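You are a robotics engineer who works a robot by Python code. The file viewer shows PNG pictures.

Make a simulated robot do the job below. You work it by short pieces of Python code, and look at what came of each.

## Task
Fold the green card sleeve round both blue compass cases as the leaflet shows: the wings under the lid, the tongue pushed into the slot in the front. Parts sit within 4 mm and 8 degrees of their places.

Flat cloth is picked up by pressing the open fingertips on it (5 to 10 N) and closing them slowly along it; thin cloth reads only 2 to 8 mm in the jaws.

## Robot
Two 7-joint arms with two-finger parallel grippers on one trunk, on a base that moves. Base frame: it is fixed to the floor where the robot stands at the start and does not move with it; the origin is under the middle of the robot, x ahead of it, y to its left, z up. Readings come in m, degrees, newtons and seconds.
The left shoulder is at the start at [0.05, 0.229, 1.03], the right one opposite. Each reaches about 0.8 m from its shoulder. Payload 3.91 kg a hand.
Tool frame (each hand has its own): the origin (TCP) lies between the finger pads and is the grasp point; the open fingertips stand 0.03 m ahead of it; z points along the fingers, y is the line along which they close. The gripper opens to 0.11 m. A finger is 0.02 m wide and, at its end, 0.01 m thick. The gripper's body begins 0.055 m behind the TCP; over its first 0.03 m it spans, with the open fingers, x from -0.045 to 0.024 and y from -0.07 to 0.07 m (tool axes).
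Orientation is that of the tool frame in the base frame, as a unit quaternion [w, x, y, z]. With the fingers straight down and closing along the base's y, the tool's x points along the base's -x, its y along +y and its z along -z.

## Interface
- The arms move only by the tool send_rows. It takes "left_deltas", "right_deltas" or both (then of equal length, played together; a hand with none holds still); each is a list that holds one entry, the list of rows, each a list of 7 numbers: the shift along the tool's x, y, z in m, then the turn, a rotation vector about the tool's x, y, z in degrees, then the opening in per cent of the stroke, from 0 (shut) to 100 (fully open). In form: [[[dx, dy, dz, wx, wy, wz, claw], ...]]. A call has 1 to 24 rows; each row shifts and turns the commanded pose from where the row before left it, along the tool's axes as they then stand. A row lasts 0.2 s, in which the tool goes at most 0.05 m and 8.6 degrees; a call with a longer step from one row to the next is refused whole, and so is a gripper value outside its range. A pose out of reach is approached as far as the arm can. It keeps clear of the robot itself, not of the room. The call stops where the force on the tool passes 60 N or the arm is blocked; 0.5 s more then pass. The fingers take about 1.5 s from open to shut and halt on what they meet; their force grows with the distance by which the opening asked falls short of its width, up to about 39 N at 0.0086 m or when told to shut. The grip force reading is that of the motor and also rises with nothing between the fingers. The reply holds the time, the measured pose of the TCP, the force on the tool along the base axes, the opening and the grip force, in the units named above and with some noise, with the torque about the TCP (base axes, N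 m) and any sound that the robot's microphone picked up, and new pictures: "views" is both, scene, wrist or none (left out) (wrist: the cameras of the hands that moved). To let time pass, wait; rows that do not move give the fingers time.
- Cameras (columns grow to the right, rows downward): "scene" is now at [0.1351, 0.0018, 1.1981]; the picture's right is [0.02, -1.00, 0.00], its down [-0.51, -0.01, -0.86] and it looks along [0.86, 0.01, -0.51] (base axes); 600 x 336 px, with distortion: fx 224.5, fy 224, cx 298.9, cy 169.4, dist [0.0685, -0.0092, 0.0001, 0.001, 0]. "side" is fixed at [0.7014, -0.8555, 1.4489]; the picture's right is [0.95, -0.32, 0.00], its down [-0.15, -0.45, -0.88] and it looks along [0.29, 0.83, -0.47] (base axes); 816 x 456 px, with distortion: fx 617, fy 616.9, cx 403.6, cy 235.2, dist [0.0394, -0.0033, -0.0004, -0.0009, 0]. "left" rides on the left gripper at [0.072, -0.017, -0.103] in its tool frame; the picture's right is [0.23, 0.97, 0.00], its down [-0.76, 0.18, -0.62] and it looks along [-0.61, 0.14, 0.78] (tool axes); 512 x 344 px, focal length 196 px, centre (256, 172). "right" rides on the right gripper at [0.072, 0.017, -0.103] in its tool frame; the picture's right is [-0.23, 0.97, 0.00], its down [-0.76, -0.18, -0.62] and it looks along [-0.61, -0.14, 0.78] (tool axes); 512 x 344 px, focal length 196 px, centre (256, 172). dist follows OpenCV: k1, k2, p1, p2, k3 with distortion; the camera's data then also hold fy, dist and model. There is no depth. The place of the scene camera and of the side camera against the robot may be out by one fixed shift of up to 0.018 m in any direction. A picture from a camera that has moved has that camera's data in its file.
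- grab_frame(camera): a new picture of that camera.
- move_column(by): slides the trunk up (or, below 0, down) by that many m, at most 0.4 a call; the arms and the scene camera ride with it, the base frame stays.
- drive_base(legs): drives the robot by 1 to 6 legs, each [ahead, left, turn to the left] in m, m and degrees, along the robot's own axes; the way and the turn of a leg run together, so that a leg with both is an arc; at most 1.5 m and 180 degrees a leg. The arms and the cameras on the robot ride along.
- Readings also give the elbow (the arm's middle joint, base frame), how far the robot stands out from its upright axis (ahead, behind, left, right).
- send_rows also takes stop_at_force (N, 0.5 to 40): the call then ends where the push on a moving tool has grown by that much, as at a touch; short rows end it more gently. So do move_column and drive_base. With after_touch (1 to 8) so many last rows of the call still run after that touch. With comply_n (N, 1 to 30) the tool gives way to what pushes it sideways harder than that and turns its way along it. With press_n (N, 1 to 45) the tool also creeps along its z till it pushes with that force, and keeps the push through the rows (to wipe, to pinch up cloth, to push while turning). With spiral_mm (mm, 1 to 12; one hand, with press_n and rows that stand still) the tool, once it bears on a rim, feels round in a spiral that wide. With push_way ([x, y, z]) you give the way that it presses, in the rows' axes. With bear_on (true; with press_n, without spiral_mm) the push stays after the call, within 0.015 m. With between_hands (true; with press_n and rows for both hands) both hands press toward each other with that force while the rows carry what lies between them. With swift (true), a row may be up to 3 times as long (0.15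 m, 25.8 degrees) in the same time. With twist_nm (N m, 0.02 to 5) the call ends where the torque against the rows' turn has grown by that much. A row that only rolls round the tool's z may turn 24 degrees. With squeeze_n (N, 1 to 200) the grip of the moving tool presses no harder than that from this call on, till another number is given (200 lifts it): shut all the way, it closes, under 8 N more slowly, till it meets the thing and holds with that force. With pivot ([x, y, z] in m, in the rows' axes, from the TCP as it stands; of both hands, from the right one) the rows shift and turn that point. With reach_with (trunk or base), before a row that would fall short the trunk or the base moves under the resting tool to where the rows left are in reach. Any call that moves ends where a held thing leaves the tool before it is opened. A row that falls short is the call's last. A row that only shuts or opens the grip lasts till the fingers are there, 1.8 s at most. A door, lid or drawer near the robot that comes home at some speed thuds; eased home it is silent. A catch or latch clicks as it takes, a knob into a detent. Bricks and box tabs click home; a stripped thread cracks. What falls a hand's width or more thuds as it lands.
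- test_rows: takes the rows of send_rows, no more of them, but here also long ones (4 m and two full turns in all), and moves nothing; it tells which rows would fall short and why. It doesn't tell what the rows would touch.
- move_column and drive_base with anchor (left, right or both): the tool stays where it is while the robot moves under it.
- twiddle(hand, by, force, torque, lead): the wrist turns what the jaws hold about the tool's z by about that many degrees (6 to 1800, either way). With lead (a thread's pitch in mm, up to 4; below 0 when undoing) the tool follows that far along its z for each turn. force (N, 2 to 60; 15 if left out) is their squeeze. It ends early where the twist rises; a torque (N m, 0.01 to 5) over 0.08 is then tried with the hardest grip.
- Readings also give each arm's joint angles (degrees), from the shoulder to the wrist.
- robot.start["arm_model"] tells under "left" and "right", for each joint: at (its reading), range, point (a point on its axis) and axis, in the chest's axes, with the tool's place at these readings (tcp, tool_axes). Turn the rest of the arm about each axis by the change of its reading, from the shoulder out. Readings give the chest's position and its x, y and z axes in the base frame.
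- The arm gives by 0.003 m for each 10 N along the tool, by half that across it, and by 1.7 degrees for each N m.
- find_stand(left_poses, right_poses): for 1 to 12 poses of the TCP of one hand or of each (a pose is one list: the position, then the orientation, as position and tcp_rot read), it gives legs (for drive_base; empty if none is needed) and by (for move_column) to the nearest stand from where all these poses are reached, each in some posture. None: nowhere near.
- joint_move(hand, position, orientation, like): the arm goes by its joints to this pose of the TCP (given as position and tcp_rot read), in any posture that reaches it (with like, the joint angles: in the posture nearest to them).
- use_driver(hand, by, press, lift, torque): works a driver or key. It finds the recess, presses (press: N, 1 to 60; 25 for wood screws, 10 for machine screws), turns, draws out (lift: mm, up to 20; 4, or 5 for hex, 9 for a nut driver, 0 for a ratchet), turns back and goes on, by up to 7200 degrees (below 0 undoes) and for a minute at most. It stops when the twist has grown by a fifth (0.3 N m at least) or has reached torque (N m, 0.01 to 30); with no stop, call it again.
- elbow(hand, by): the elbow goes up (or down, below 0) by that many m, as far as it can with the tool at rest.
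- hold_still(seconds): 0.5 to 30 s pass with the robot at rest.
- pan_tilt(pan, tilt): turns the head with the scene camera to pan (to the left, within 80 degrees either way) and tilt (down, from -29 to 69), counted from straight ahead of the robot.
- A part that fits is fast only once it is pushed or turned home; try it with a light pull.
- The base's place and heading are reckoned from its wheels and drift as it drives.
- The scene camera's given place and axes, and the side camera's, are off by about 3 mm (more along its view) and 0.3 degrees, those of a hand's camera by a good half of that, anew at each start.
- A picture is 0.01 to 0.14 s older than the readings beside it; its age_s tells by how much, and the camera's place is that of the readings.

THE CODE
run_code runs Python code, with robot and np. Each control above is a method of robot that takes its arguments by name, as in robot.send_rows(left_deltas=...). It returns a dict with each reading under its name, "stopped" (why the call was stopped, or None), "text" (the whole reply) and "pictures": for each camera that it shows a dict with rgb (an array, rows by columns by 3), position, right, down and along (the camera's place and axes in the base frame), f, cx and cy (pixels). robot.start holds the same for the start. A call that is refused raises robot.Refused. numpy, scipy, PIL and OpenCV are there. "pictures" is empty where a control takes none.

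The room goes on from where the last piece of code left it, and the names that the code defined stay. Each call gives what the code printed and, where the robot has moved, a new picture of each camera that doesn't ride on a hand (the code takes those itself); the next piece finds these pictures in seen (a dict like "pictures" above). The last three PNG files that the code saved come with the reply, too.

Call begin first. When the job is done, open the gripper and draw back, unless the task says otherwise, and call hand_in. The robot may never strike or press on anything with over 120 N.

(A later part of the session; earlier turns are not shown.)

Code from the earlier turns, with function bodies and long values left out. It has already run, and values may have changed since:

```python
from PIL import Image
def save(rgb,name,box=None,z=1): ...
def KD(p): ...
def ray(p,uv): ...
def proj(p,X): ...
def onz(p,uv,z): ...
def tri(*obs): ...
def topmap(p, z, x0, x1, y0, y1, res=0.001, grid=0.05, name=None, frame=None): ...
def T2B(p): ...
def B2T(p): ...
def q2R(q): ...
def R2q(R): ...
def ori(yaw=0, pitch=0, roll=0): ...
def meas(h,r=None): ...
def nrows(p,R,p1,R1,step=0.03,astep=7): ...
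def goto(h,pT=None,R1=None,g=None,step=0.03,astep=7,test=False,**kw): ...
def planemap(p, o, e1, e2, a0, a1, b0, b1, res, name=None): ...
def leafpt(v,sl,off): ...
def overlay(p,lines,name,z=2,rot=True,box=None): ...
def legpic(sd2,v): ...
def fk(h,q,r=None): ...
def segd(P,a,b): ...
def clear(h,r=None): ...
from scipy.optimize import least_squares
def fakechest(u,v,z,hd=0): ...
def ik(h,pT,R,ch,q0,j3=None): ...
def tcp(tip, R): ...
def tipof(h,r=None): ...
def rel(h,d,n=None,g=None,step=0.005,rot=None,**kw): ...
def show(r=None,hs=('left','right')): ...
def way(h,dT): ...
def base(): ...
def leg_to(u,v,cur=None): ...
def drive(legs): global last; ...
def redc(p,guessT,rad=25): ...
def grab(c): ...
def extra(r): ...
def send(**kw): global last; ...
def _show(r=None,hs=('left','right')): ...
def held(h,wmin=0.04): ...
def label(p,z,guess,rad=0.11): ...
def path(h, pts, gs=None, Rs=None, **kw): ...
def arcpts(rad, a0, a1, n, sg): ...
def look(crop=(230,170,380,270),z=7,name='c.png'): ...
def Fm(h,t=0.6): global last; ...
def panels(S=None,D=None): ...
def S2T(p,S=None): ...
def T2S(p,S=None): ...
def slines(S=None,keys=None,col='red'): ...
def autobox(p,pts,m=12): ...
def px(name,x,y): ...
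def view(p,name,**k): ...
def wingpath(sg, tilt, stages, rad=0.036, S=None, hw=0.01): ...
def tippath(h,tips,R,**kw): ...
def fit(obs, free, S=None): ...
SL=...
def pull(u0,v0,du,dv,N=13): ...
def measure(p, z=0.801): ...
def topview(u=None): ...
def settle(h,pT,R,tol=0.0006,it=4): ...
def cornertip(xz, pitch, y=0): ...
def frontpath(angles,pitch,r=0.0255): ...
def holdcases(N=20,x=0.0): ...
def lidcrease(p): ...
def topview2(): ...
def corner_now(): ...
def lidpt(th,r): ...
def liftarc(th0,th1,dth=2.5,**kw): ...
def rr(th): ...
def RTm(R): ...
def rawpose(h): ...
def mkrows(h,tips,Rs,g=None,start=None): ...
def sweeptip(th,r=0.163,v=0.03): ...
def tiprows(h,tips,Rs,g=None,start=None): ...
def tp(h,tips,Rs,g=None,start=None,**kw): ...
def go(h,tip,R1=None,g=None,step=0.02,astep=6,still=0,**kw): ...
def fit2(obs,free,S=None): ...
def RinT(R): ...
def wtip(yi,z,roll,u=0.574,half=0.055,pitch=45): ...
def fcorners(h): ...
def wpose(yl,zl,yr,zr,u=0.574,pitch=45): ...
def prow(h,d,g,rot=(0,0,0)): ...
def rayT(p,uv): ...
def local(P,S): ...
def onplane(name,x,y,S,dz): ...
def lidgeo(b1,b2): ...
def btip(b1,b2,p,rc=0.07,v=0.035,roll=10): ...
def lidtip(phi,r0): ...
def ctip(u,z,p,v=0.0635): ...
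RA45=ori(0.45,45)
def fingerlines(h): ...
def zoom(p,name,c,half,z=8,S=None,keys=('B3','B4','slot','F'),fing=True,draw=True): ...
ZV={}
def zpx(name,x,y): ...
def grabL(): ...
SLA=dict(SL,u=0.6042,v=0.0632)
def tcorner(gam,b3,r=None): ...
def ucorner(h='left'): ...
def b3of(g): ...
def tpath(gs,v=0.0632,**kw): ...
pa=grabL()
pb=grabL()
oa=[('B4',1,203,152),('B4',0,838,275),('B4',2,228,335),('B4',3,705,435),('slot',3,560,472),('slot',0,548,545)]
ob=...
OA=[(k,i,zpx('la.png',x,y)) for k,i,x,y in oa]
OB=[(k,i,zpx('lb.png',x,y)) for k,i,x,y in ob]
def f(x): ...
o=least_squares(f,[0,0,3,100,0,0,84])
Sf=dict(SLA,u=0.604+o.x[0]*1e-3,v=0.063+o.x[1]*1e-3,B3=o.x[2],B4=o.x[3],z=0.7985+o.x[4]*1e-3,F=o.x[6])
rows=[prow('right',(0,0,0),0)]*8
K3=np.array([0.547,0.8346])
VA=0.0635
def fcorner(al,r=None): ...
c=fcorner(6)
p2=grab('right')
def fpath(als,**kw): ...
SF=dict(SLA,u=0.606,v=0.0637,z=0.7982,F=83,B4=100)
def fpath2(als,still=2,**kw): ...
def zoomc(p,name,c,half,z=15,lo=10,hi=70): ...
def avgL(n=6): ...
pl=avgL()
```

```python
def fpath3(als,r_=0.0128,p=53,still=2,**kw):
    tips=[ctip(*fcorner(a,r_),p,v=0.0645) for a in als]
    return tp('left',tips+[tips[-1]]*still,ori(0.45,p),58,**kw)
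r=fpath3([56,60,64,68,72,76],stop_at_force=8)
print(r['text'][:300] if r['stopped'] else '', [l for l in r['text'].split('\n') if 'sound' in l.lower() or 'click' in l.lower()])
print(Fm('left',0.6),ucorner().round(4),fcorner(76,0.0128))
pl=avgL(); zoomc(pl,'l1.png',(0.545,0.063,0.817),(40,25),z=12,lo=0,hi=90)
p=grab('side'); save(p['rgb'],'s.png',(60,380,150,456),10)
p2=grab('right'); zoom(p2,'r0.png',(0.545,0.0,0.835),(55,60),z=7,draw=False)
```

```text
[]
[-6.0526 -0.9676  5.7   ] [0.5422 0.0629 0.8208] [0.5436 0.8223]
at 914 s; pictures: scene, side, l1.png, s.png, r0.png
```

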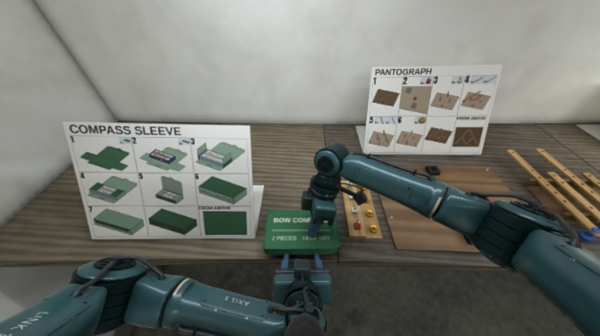

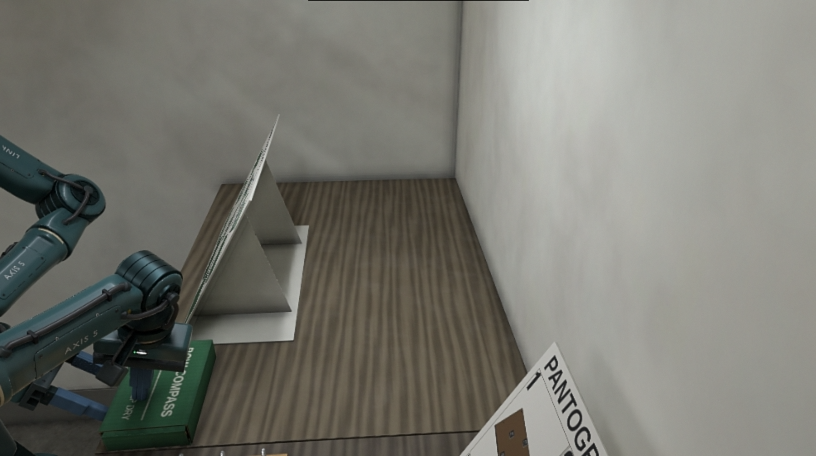

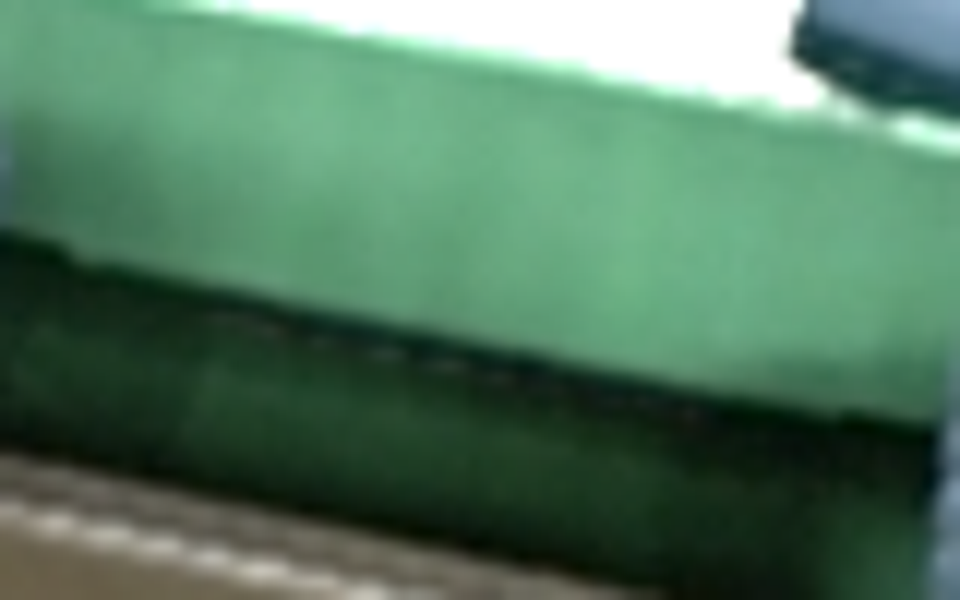

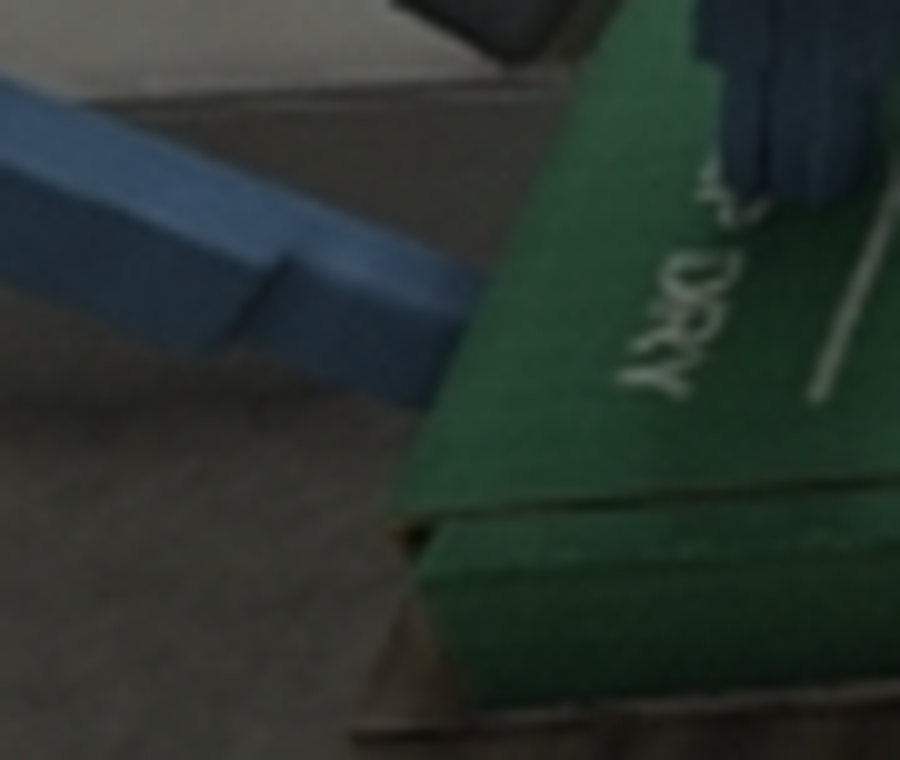

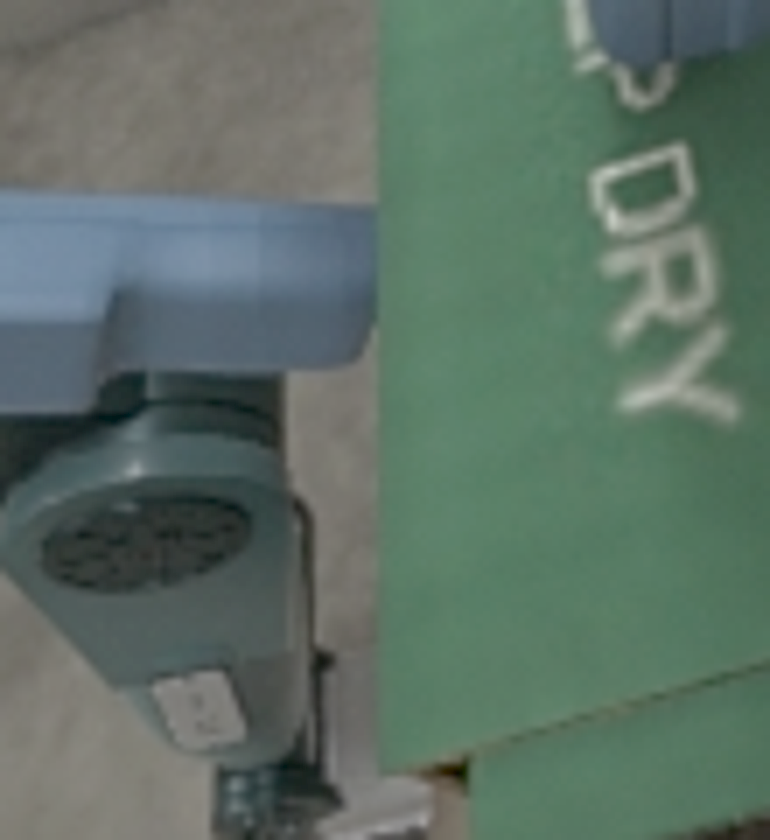

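```python
rows=[prow('left',(0.001,0,0.0001),58)]*6+[prow('left',(0,0,0),58)]*2
r=send(left_deltas=[rows],stop_at_force=10)
print(r['text'])
print(Fm('left',0.6),ucorner().round(4)); show()
pl=avgL(); zoomc(pl,'l1.png',(0.545,0.063,0.817),(40,25),z=12,lo=0,hi=90)
p=grab('side'); save(p['rgb'],'s.png',(60,380,210,456),7)
```

```text
!! ['heard: click']
clock: 915.5
left_position: [0.516, -0.0693, 0.8288]
left_tcp_rot: [0.438, 0.113, 0.89, -0.059]
left_wrist_force: [-8.9, 2.8, 4.8]
left_mean force: [-9.14, 3.42, 5.29]
left_torque: [-0.08, -0.03, -0.09]
left_grip_width: 0.0634
left_gripper_force: 0.1
left_joint angles: [42.3, 14.8, -102.3, 107.8, -13.0, -95.3, 101.4]
left_elbow: [0.4905, 0.2385, 0.9895]
right_position: [0.5796, -0.1203, 0.8671]
right_tcp_rot: [-0.012, -0.616, 0.771, 0.159]
right_wrist_force: [3.4, -1.5, 19.7]
right_mean force: [3.48, -1.3, 19.35]
right_still pressing with: 20
right_torque: [-0.1, -0.04, 0.01]
right_grip_width: 0.0003
right_gripper_force: 30.2
right_joint angles: [57.3, 18.5, -73.1, 79.6, 77.2, -89.7, -35.7]
right_elbow: [0.3861, -0.352, 1.0584]
left joints allow a turn about the tool's z of: [320.0, -100.0]
trunk travel left (down, up): [-0.437, 0.066]
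robot x, y, heading: [0.1747, 0.0252, -15.1]
stands out: [0.538, 0.295, 0.345, 0.378]
chest position: [0.1697, 0.0264, 1.2173]
chest axes: [[0.9662, -0.2577, 0.0021], [0.2577, 0.9662, -0.0002], [-0.002, 0.0007, 1.0]]
head pan, tilt: [0.0, 45.0]
heard: click
stops so far: 1
[-8.3678 -0.0242  4.6   ] [0.5468 0.0639 0.8184]
left TCP [0.5169 0.064  0.8288] tip [0.5407 0.0639 0.8105] z [ 0.793 -0.003 -0.609] y [-0.001  1.    -0.006] F [-8.4 -0.   4.6] w 0.0634 gf 0.1 elb [0.41 0.36 0.99] j [42, 14, -102, 107, -13, -95, 101]
right TCP [0.5914 0.0307 0.8671] tip [0.5834 0.0357 0.8386] z [-0.266  0.169 -0.949] y [-0.964 -0.056  0.26 ] F [ 2.5 -0.4 17.9] w 0.0003 gf 30.2 elb [ 0.46 -0.24  1.06] j [57, 18, -73, 79, 77, -89, -35]
    clr left upper 0.242 fore 0.242 hand 0.150 cam 0.232 SW 0.392
    clr right upper 0.495 fore 0.209 hand 0.166 cam 0.256 SW 0.494
at 916 s; pictures: scene, side, l1.png, s.png
```

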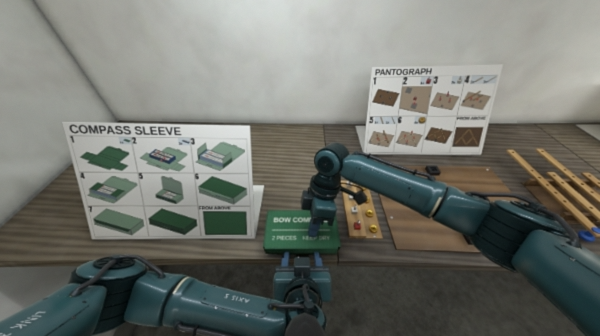

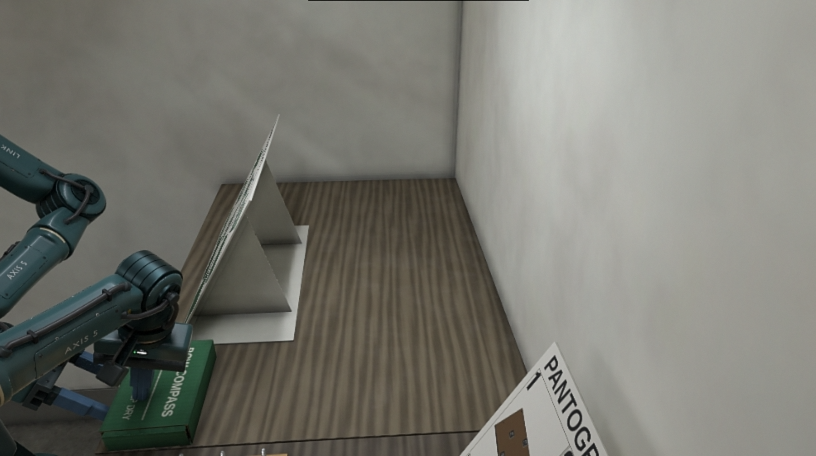

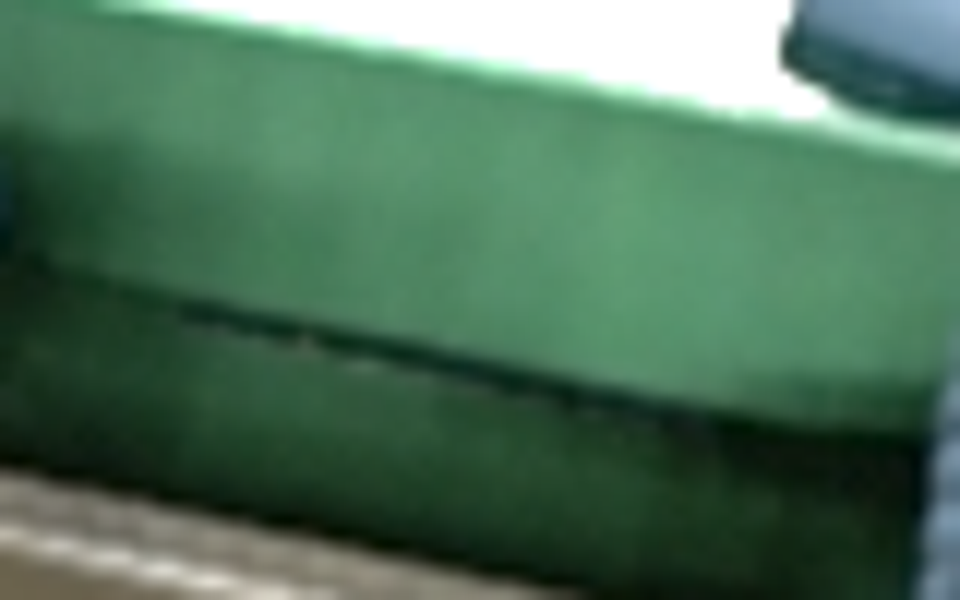

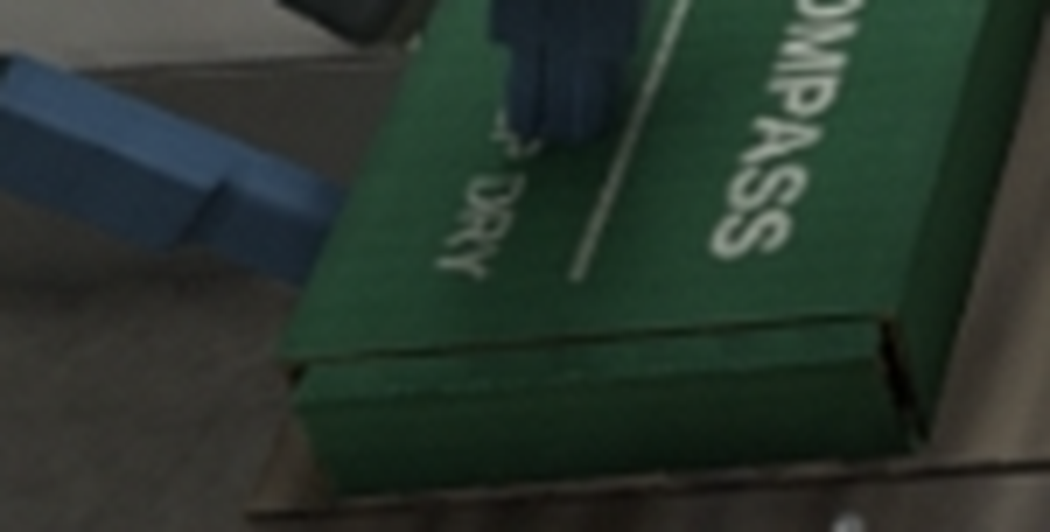

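```python
rows=[prow('left',(0.0007,0,0.0005),58)]*3+[prow('left',(0,0,0),58)]*2
r=send(left_deltas=[rows],stop_at_force=5)
print(Fm('left',10),ucorner().round(4))
rows=[prow('left',(-0.001,0,0.0007),58)]*3+[prow('left',(-0.002,0,0.0007),58)]*3+[prow('left',(-0.006,0,0.001),58)]*4
r=send(left_deltas=[rows])
print(Fm('left',1),ucorner().round(4)); show()
pl=avgL(); zoom(pl,'l.png',(0.547,0.063,0.817),(125,60),z=4,draw=False)
p=grab('side'); save(p['rgb'],'s.png',(60,380,210,456),7)
```

```text
[-7.2372  0.7893  3.    ] [0.549  0.0628 0.8203]
[-0.2284  0.8705 -0.3   ] [0.5198 0.0639 0.8263]
left TCP [0.4899 0.0637 0.8365] tip [0.5137 0.0638 0.8183] z [ 0.795  0.005 -0.606] y [-0.007  1.    -0.002] F [-0.2  0.9 -0.3] w 0.0634 gf 0.0 elb [0.41 0.36 0.98] j [40, 14, -104, 111, -14, -100, 101]
right TCP [0.5924 0.0302 0.8663] tip [0.5844 0.0354 0.8379] z [-0.269  0.171 -0.948] y [-0.963 -0.054  0.263] F [ 3.1 -0.4 20.4] w 0.0003 gf 30.7 elb [ 0.46 -0.24  1.06] j [57, 18, -73, 79, 77, -89, -35]
    clr left upper 0.243 fore 0.243 hand 0.163 cam 0.256 SW 0.377
    clr right upper 0.494 fore 0.208 hand 0.165 cam 0.257 SW 0.495
at 931 s; pictures: scene, side, l.png, s.png
```

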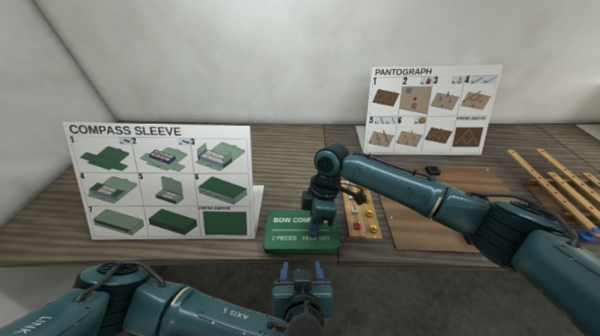

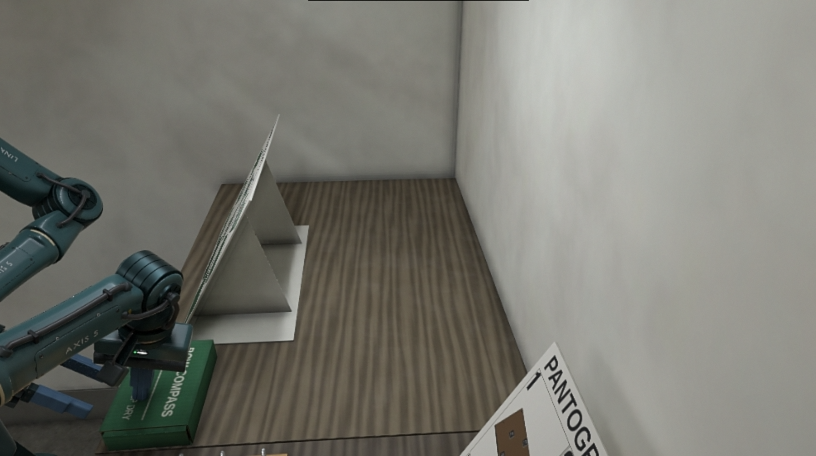

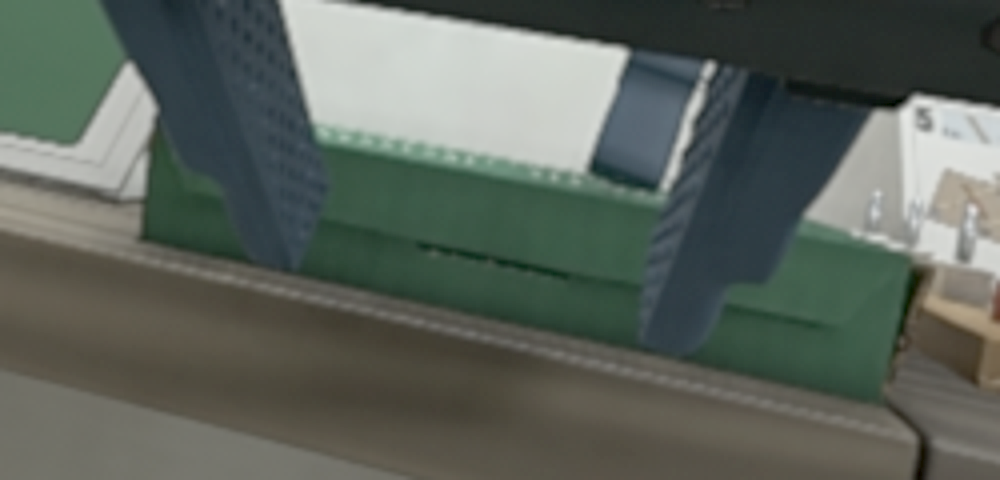

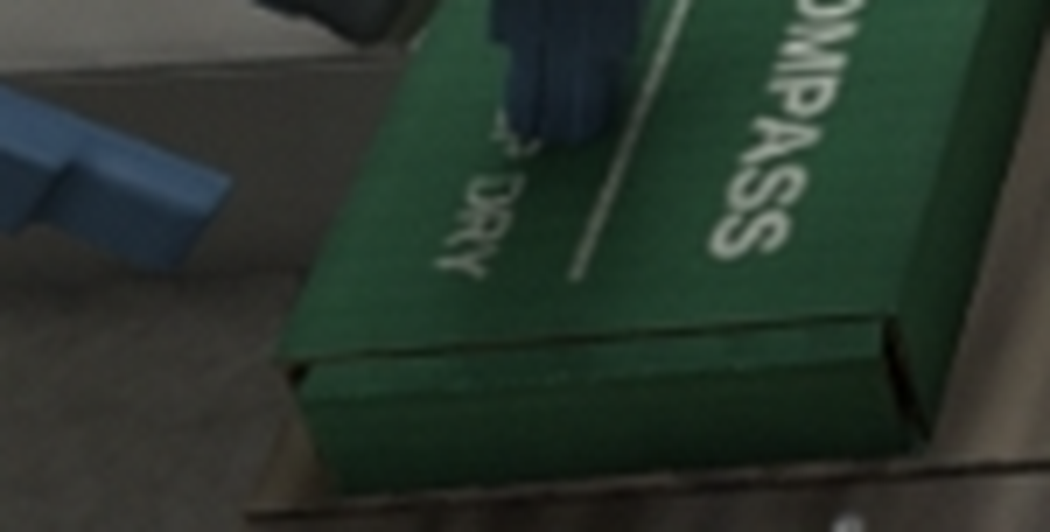

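```python
rows=[prow('right',(0.0002,0,0.0012),0)]*6+[prow('right',(0,0,0.003),0)]*3+[prow('right',(0,0,0.01),0)]*3
r=send(right_deltas=[rows])
print(Fm('right',3))
r=go('left',(0.49,0.064,0.825),ori(0.45,55),g=0,step=0.006,still=5)
Rv=ori(90.4,0,3)
r=go('right',(0.605,0.0,0.885),Rv,g=100,step=0.01,still=5)
show()
SL.update(u=0.6045,v=0.0628,B1=90,B2=90,B3=88,B4=95,F=88,R1=78,R2=101,L1=88,L2=91)
p2=grab('right'); view(p2,'r.png',keys=['base','R1','R2','L1','B1','B2','B3'],draw=False)
pl=avgL(3); zoom(pl,'l.png',(0.547,0.063,0.817),(115,55),z=4,draw=False)
p=grab('side'); save(p['rgb'],'s.png',(80,320,240,456),6)
```

```text
[-0.3615 -0.1982 -0.1   ]
left TCP [0.4656 0.0658 0.8441] tip [0.4902 0.0659 0.8269] z [ 0.818  0.003 -0.575] y [-0.006  1.    -0.003] F [0.5 0.  0.2] w 0.0 gf 30.8 elb [0.4  0.35 0.97] j [38, 13, -106, 113, -20, -104, 102]
right TCP [ 0.6037 -0.0031  0.9147] tip [ 0.6035 -0.0016  0.8847] z [-0.004  0.051 -0.999] y [-1.    -0.004  0.004] F [0.3 0.2 1. ] w 0.1099 gf 0.0 elb [ 0.47 -0.28  1.09] j [61, 25, -74, 96, 66, -92, -24]
    clr left upper 0.247 fore 0.247 hand 0.178 cam 0.277 SW 0.367
    clr right upper 0.532 fore 0.246 hand 0.200 cam 0.289 SW 0.437
at 941 s; pictures: scene, side, r.png, l.png, s.png
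```

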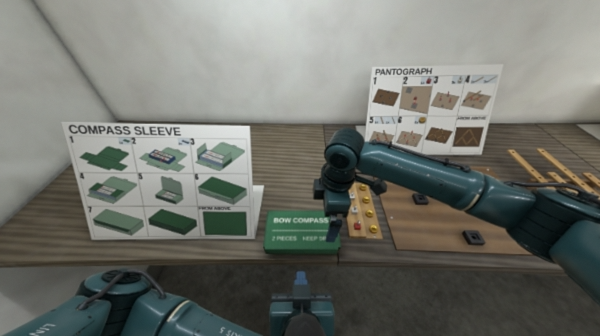

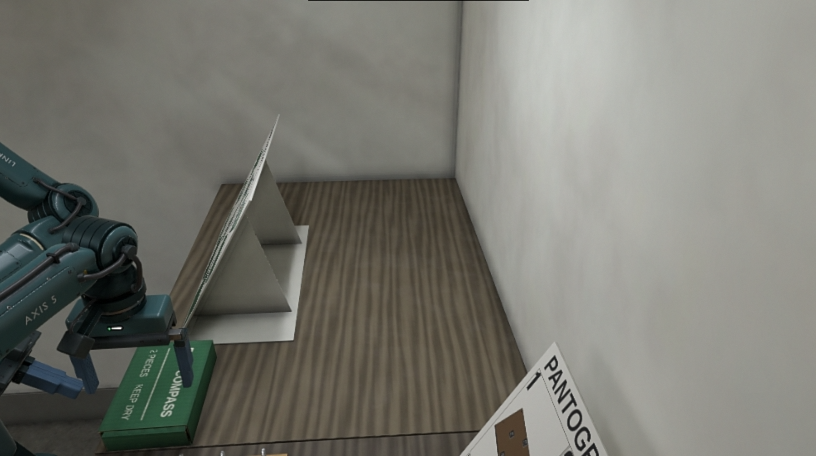

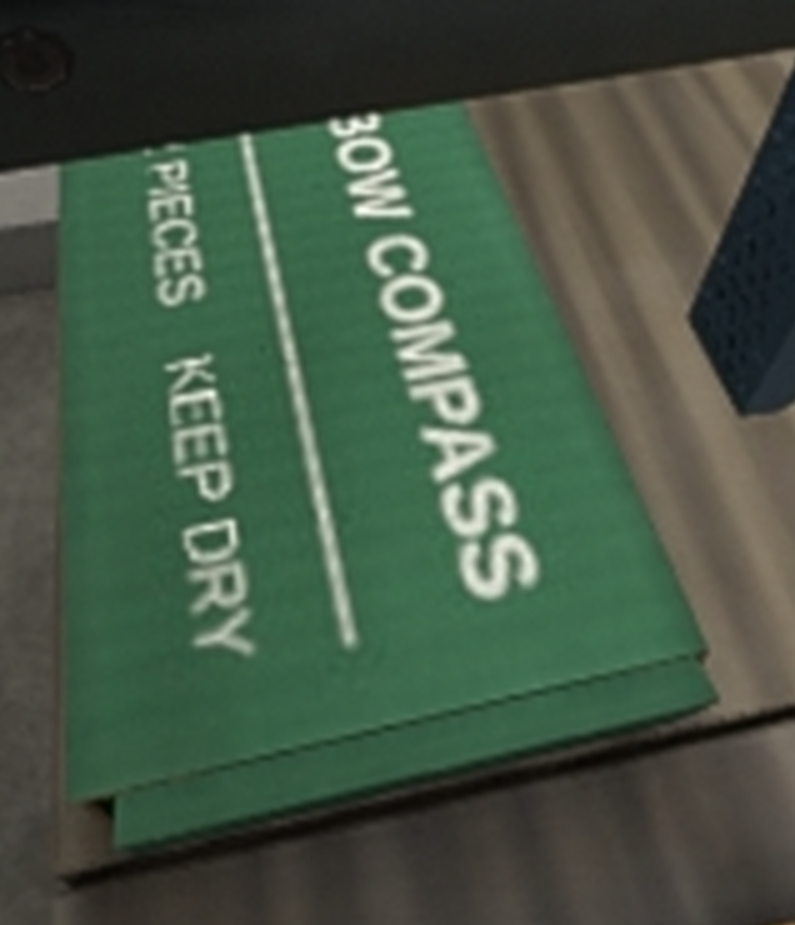

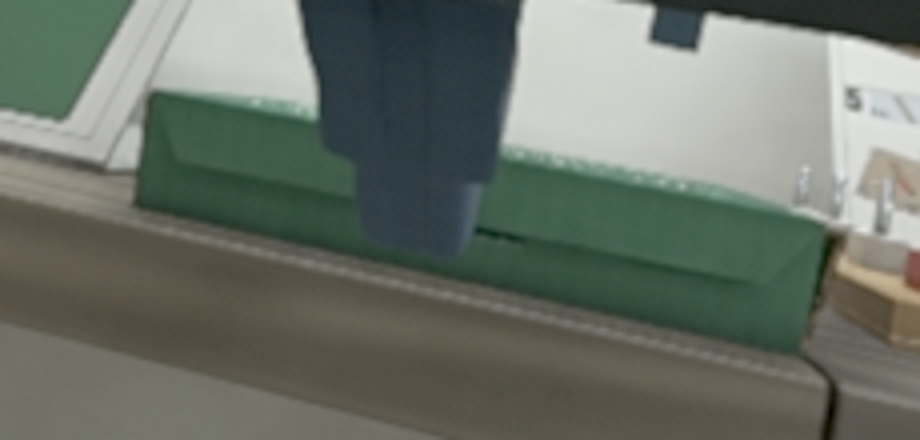

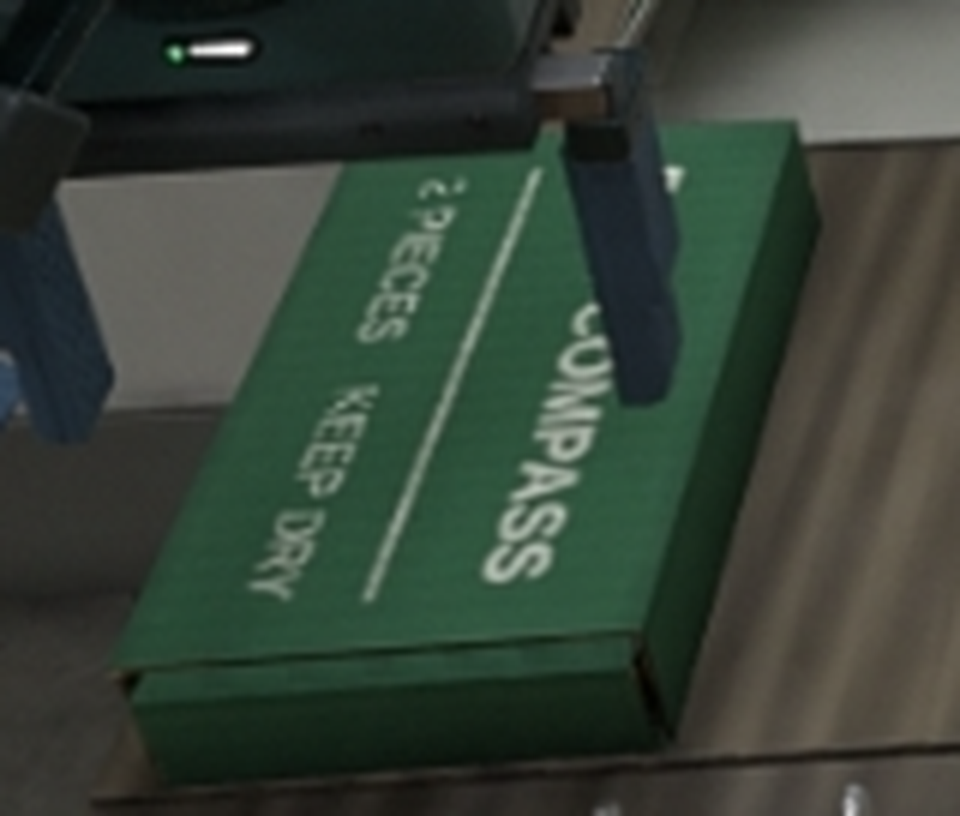

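```python
o=[('B2',3,68,803),('B1',3,707,653),('R2',0,114,853),('R2',1,719,701)]
obs=[(k,i,px('r.png',x,y)) for k,i,x,y in o]
S=fit2(obs,['u','v','yaw','R1','B1'],dict(SL,B2=90))
print({k:np.round(np.array(v),4).tolist() for k,v in panels(S).items() if k in('R1','B2')})
RW=ori(90.4,0,25)
def rtip(v,z,u=0.577,roll=25):
    a=np.radians(roll); return np.array([u,v-0.01*np.cos(a),z-0.01*np.sin(a)])
r=go('right',rtip(-0.045,0.885),RW,g=0,step=0.01,astep=4,still=5)
r=go('left',(0.52,0.085,0.865),RA45,g=0,step=0.01,astep=3)
r=go('left',(0.582,0.09,0.853),RA45,g=0,step=0.01)
r=go('left',(0.582,0.09,0.840),RA45,g=0,step=0.002,stop_at_force=3)
rows=[prow('left',(0,0,0),0)]*8
r=send(left_deltas=[rows],press_n=10,push_way=list(map(float,way('left',np.array([0,0,-1.0])))),bear_on=True)
r=go('right',rtip(-0.043,0.85),RW,g=0,step=0.008,still=1)
show()
p2=grab('right'); save(p2['rgb'][::-1,::-1],'r.png',(100,110,420,344),3)
p=grab('scene'); save(p['rgb'],'s.png',(270,170,410,280),7)
```

```text
{'u': 0.6042, 'v': 0.0634, 'yaw': -0.4307, 'R1': 78.6169, 'B1': 90.2506} res [-0.7 -0.2 -0.   0.3  0.5  0.2  0.2 -0.3]
{'R1': [[0.55, -0.0297, 0.8003], [0.657, -0.0305, 0.8003], [0.6569, -0.0369, 0.8322], [0.5499, -0.0361, 0.8322]], 'B2': [[0.6578, -0.029, 0.8353], [0.6592, 0.155, 0.8353], [0.5457, 0.1558, 0.8348], [0.5443, -0.0281, 0.8348]]}
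  !! ["stopped in row 8 (left hand): the force on the tool changed by as much as was asked; the commanded pose now lies on the row's line, as far along as th"]
left TCP [0.561  0.0893 0.8631] tip [0.5824 0.0893 0.8421] z [ 0.713 -0.001 -0.701] y [-0.007  1.    -0.009] F [ 0.1  0.7 10.7] w 0.0 gf 29.9 elb [0.43 0.39 1.02] j [46, 21, -92, 112, 0, -91, 92]
right TCP [ 0.5782 -0.0645  0.8737] tip [ 0.5782 -0.0517  0.8465] z [ 0.001  0.425 -0.905] y [-1.    -0.007 -0.004] F [-0.6  0.6  0.3] w 0.0 gf 22.9 elb [ 0.38 -0.37  1.07] j [46, 45, -66, 103, 76, -68, -41]
    clr left upper 0.242 fore 0.236 hand 0.115 cam 0.197 SW 0.373
    clr right upper 0.622 fore 0.361 hand 0.261 cam 0.375 SW 0.408
at 952 s; pictures: scene, side, r.png, s.png
```

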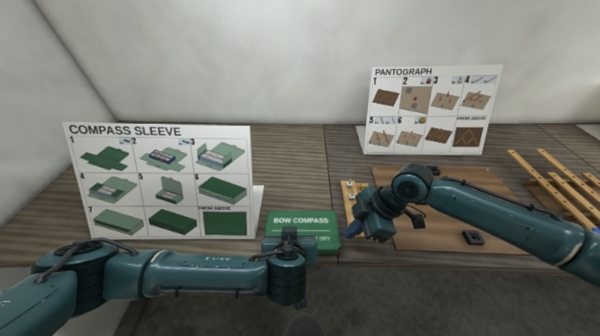

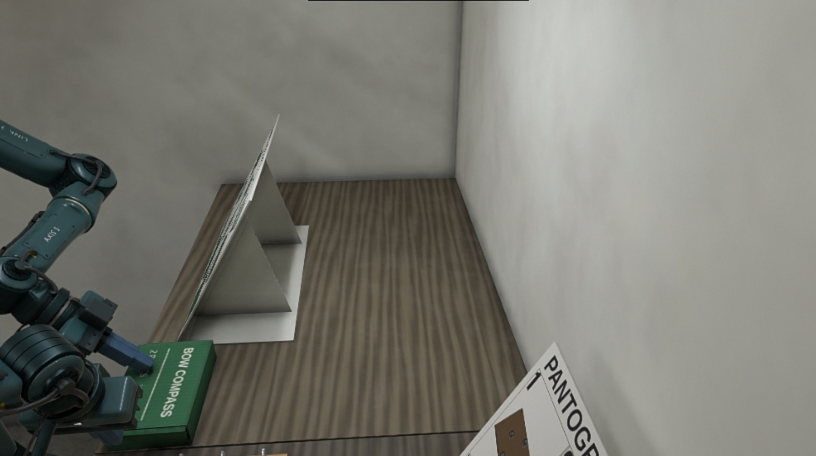

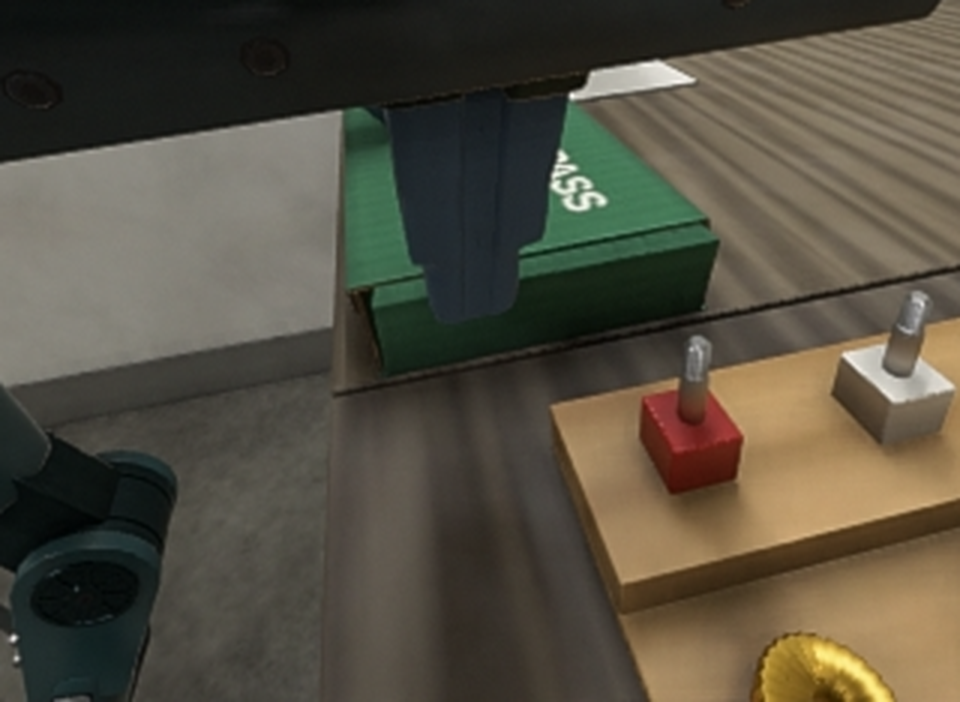

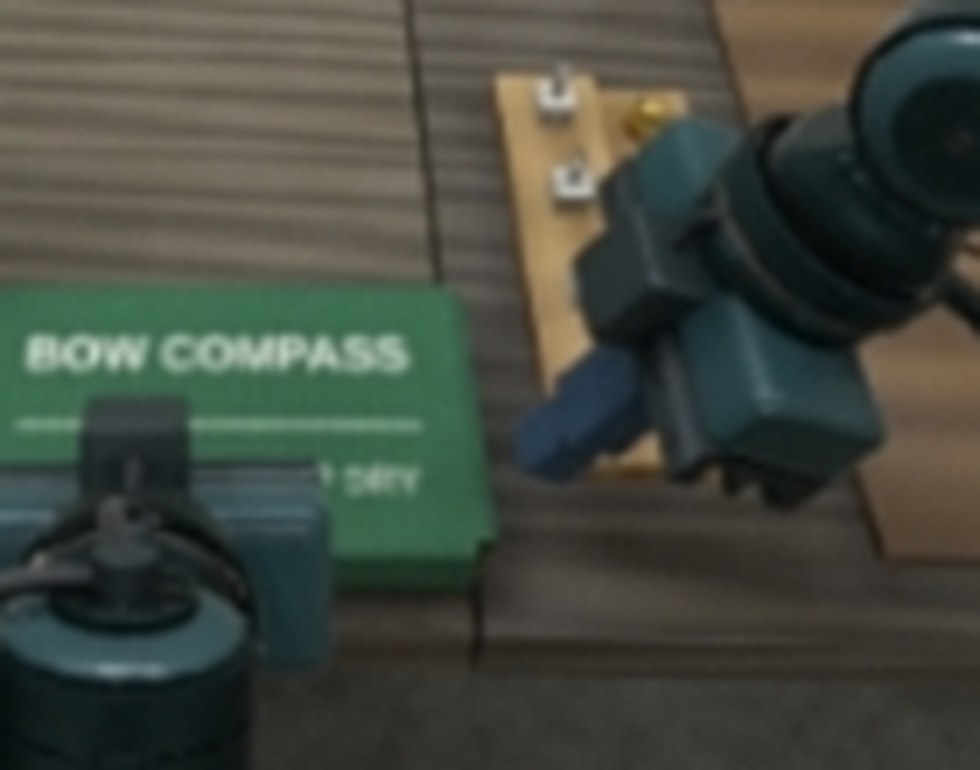

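```python
def lcorner():
    p,R=rawpose('right'); return B2T(p+R.apply([-0.01,0,0.03]))
r=go('right',rtip(-0.042,0.824,u=0.576),RW,g=0,step=0.005,still=2,stop_at_force=4)
print(Fm('right',0.5),lcorner().round(4))
r=go('right',rtip(-0.030,0.8245,u=0.576),RW,g=0,step=0.0015,still=2,stop_at_force=7)
print(Fm('right',0.8),lcorner().round(4)); show()
p2=grab('right'); zoom(p2,'r.png',(0.60,-0.03,0.82),(100,50),z=5,draw=False)
zoom(p2,'r2.png',(0.60,-0.03,0.82),(100,50),z=5,S=dict(SL,u=0.6042,v=0.0632,yaw=0,R1=90,R2=90),keys=('R1','B2','F','B3'),fing=False)
```

```text
[-0.7326  0.4281  0.4   ] [ 0.5771 -0.0434  0.823 ]
[ 0.4188 -4.7492 -0.3   ] [ 0.5761 -0.0317  0.8243]
left TCP [0.5609 0.0892 0.8632] tip [0.5823 0.0892 0.8422] z [ 0.713  0.001 -0.701] y [-0.008  1.    -0.007] F [ 0.9  1.9 10.6] w 0.0 gf 30.3 elb [0.43 0.39 1.02] j [46, 21, -92, 112, 0, -91, 92]
right TCP [ 0.576  -0.0531  0.8476] tip [ 0.5761 -0.0409  0.8202] z [ 0.004  0.407 -0.914] y [-1.    -0.003 -0.006] F [ 0.4 -4.7 -0.3] w 0.0 gf 23.8 elb [ 0.38 -0.36  1.06] j [44, 43, -67, 101, 72, -66, -40]
    clr left upper 0.242 fore 0.236 hand 0.116 cam 0.197 SW 0.373
    clr right upper 0.616 fore 0.346 hand 0.249 cam 0.361 SW 0.417
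at 958 s; pictures: scene, side, r.png, r2.png
```

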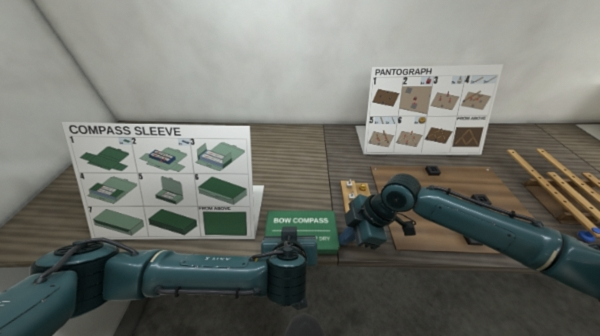

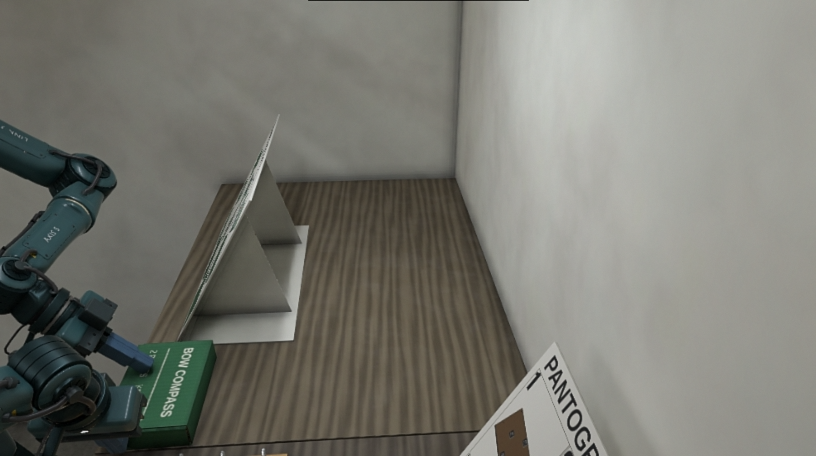

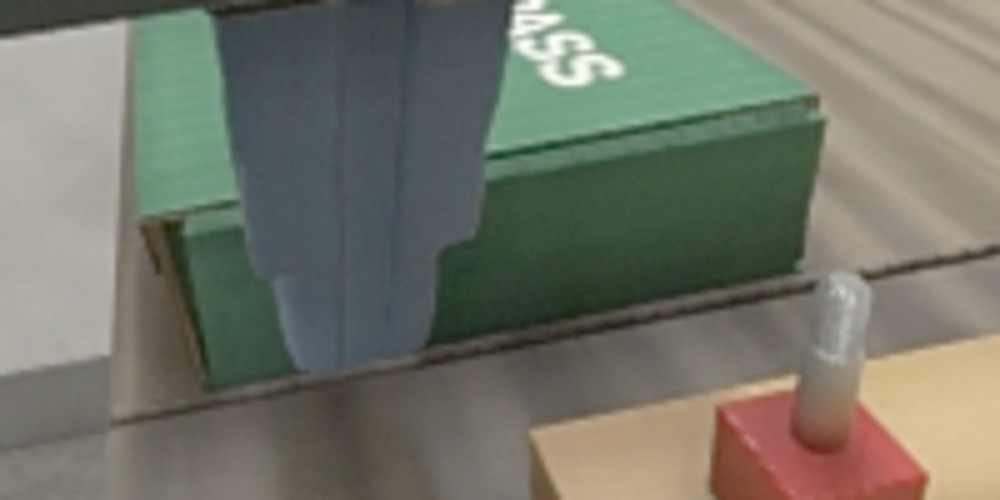

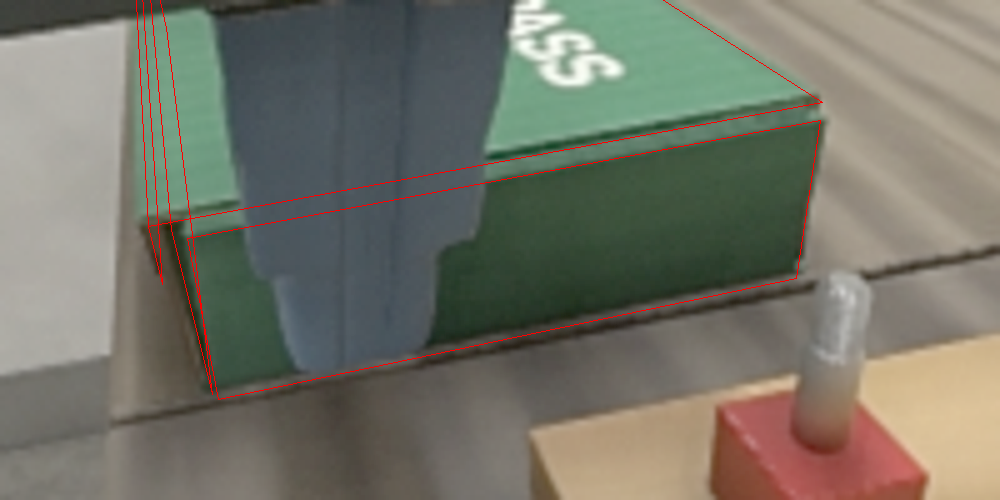

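```python
rows=[prow('right',(0,0.001,0),0)]*5+[prow('right',(0,0,0),0)]*2
r=send(right_deltas=[rows],stop_at_force=5)
print(Fm('right',0.8),lcorner().round(4)); show()
p2=grab('right'); zoom(p2,'r.png',(0.60,-0.03,0.82),(100,50),z=5,draw=False)
pl=grabL(); zoom(pl,'l.png',(0.55,0.05,0.82),(170,70),z=3,draw=False)
```

```text
[-0.2153 -8.6373  0.3   ] [ 0.5737 -0.0281  0.8258]
left TCP [0.5612 0.0898 0.8633] tip [0.5827 0.0899 0.8424] z [ 0.716  0.001 -0.698] y [-0.008  1.    -0.006] F [ 1.4  3.2 10.6] w 0.0 gf 30.7 elb [0.43 0.39 1.01] j [46, 21, -92, 112, 0, -91, 92]
right TCP [ 0.5737 -0.0494  0.8492] tip [ 0.5738 -0.0373  0.8218] z [ 0.002  0.405 -0.914] y [-1.    -0.005 -0.005] F [-0.2 -8.6  0.3] w 0.0 gf 24.6 elb [ 0.38 -0.36  1.05] j [45, 42, -67, 101, 71, -67, -40]
    clr left upper 0.242 fore 0.236 hand 0.116 cam 0.197 SW 0.373
    clr right upper 0.614 fore 0.342 hand 0.246 cam 0.358 SW 0.417
at 960 s; pictures: scene, side, r.png, l.png
```

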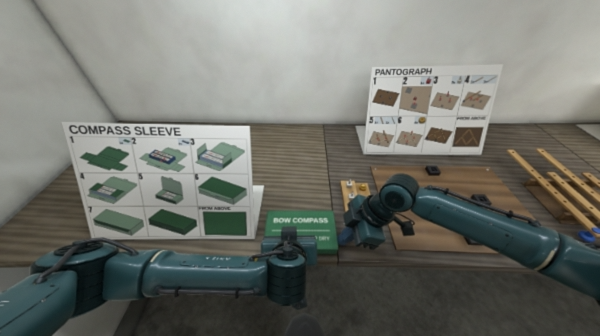

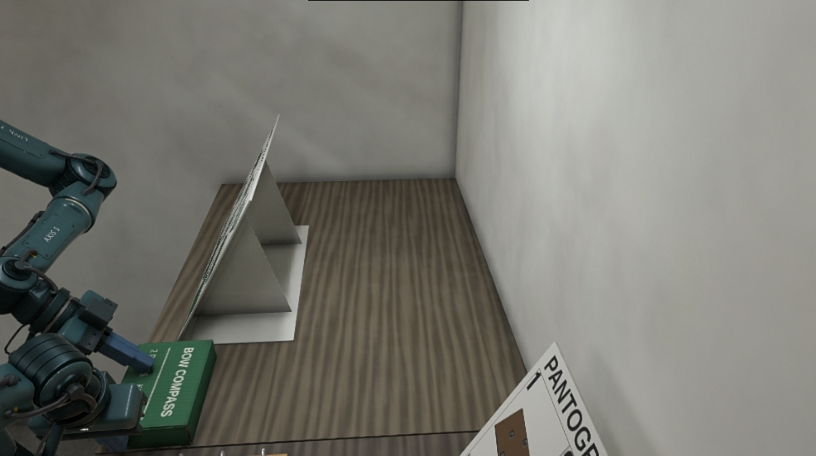

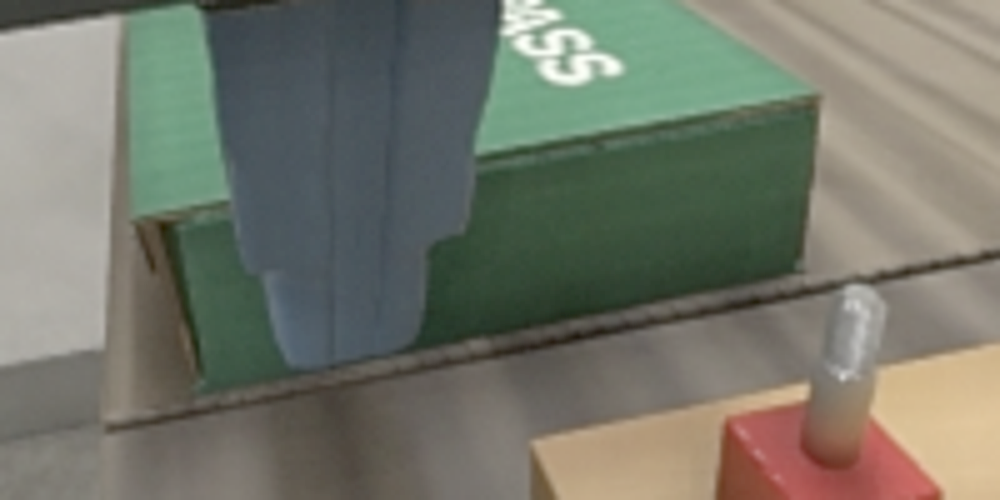

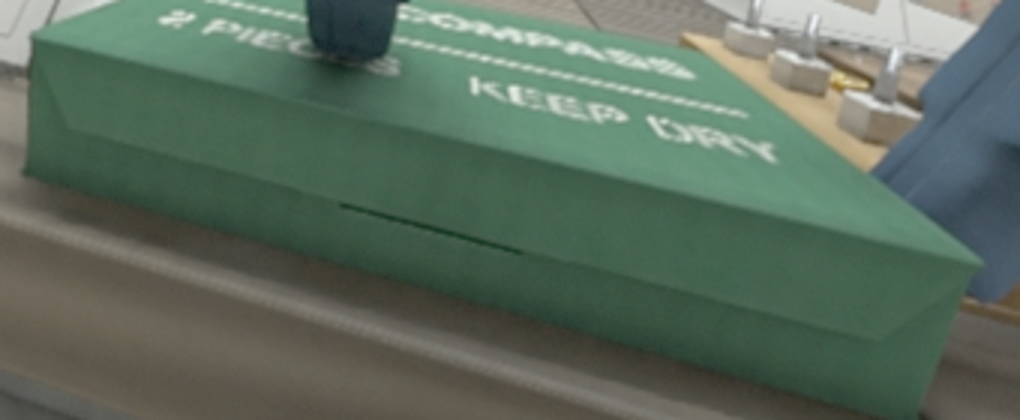

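```python
print(Fm('right',8),lcorner().round(4))
rows=[prow('right',(0,-0.0015,0),0)]*4+[prow('right',(0,-0.003,0.0005),0)]*3
r=send(right_deltas=[rows])
rows=[prow('left',(0,0,0.0012),0)]*5+[prow('left',(-0.002,0,0.005),0)]*3
r=send(left_deltas=[rows])
r=go('right',rtip(-0.043,0.85,u=0.576),RW,g=0,step=0.008)
r=go('left',(0.51,0.064,0.865),RA45,g=0,step=0.012)
r=go('left',(0.49,0.064,0.825),ori(0.45,55),g=0,step=0.008,still=2)
r=go('right',rtip(-0.043,0.875,u=0.59),RW,g=0,step=0.008)
r=go('right',(0.605,0.035,0.895),Rv,g=100,step=0.01,astep=4,still=5)
Fm('right',3)
p2=grab('right'); view(p2,'r.png',keys=['base','R1','L1','B1','B2','B3'],draw=False)
pl=avgL(3); zoom(pl,'l.png',(0.547,0.063,0.817),(115,55),z=4,draw=False)
p=grab('side'); save(p['rgb'],'s.png',(80,320,240,456),6)
```

```text
[ 0.3206 -6.7392  0.4   ] [ 0.5745 -0.0276  0.8255]
at 984 s; pictures: scene, side, r.png, l.png, s.png
```

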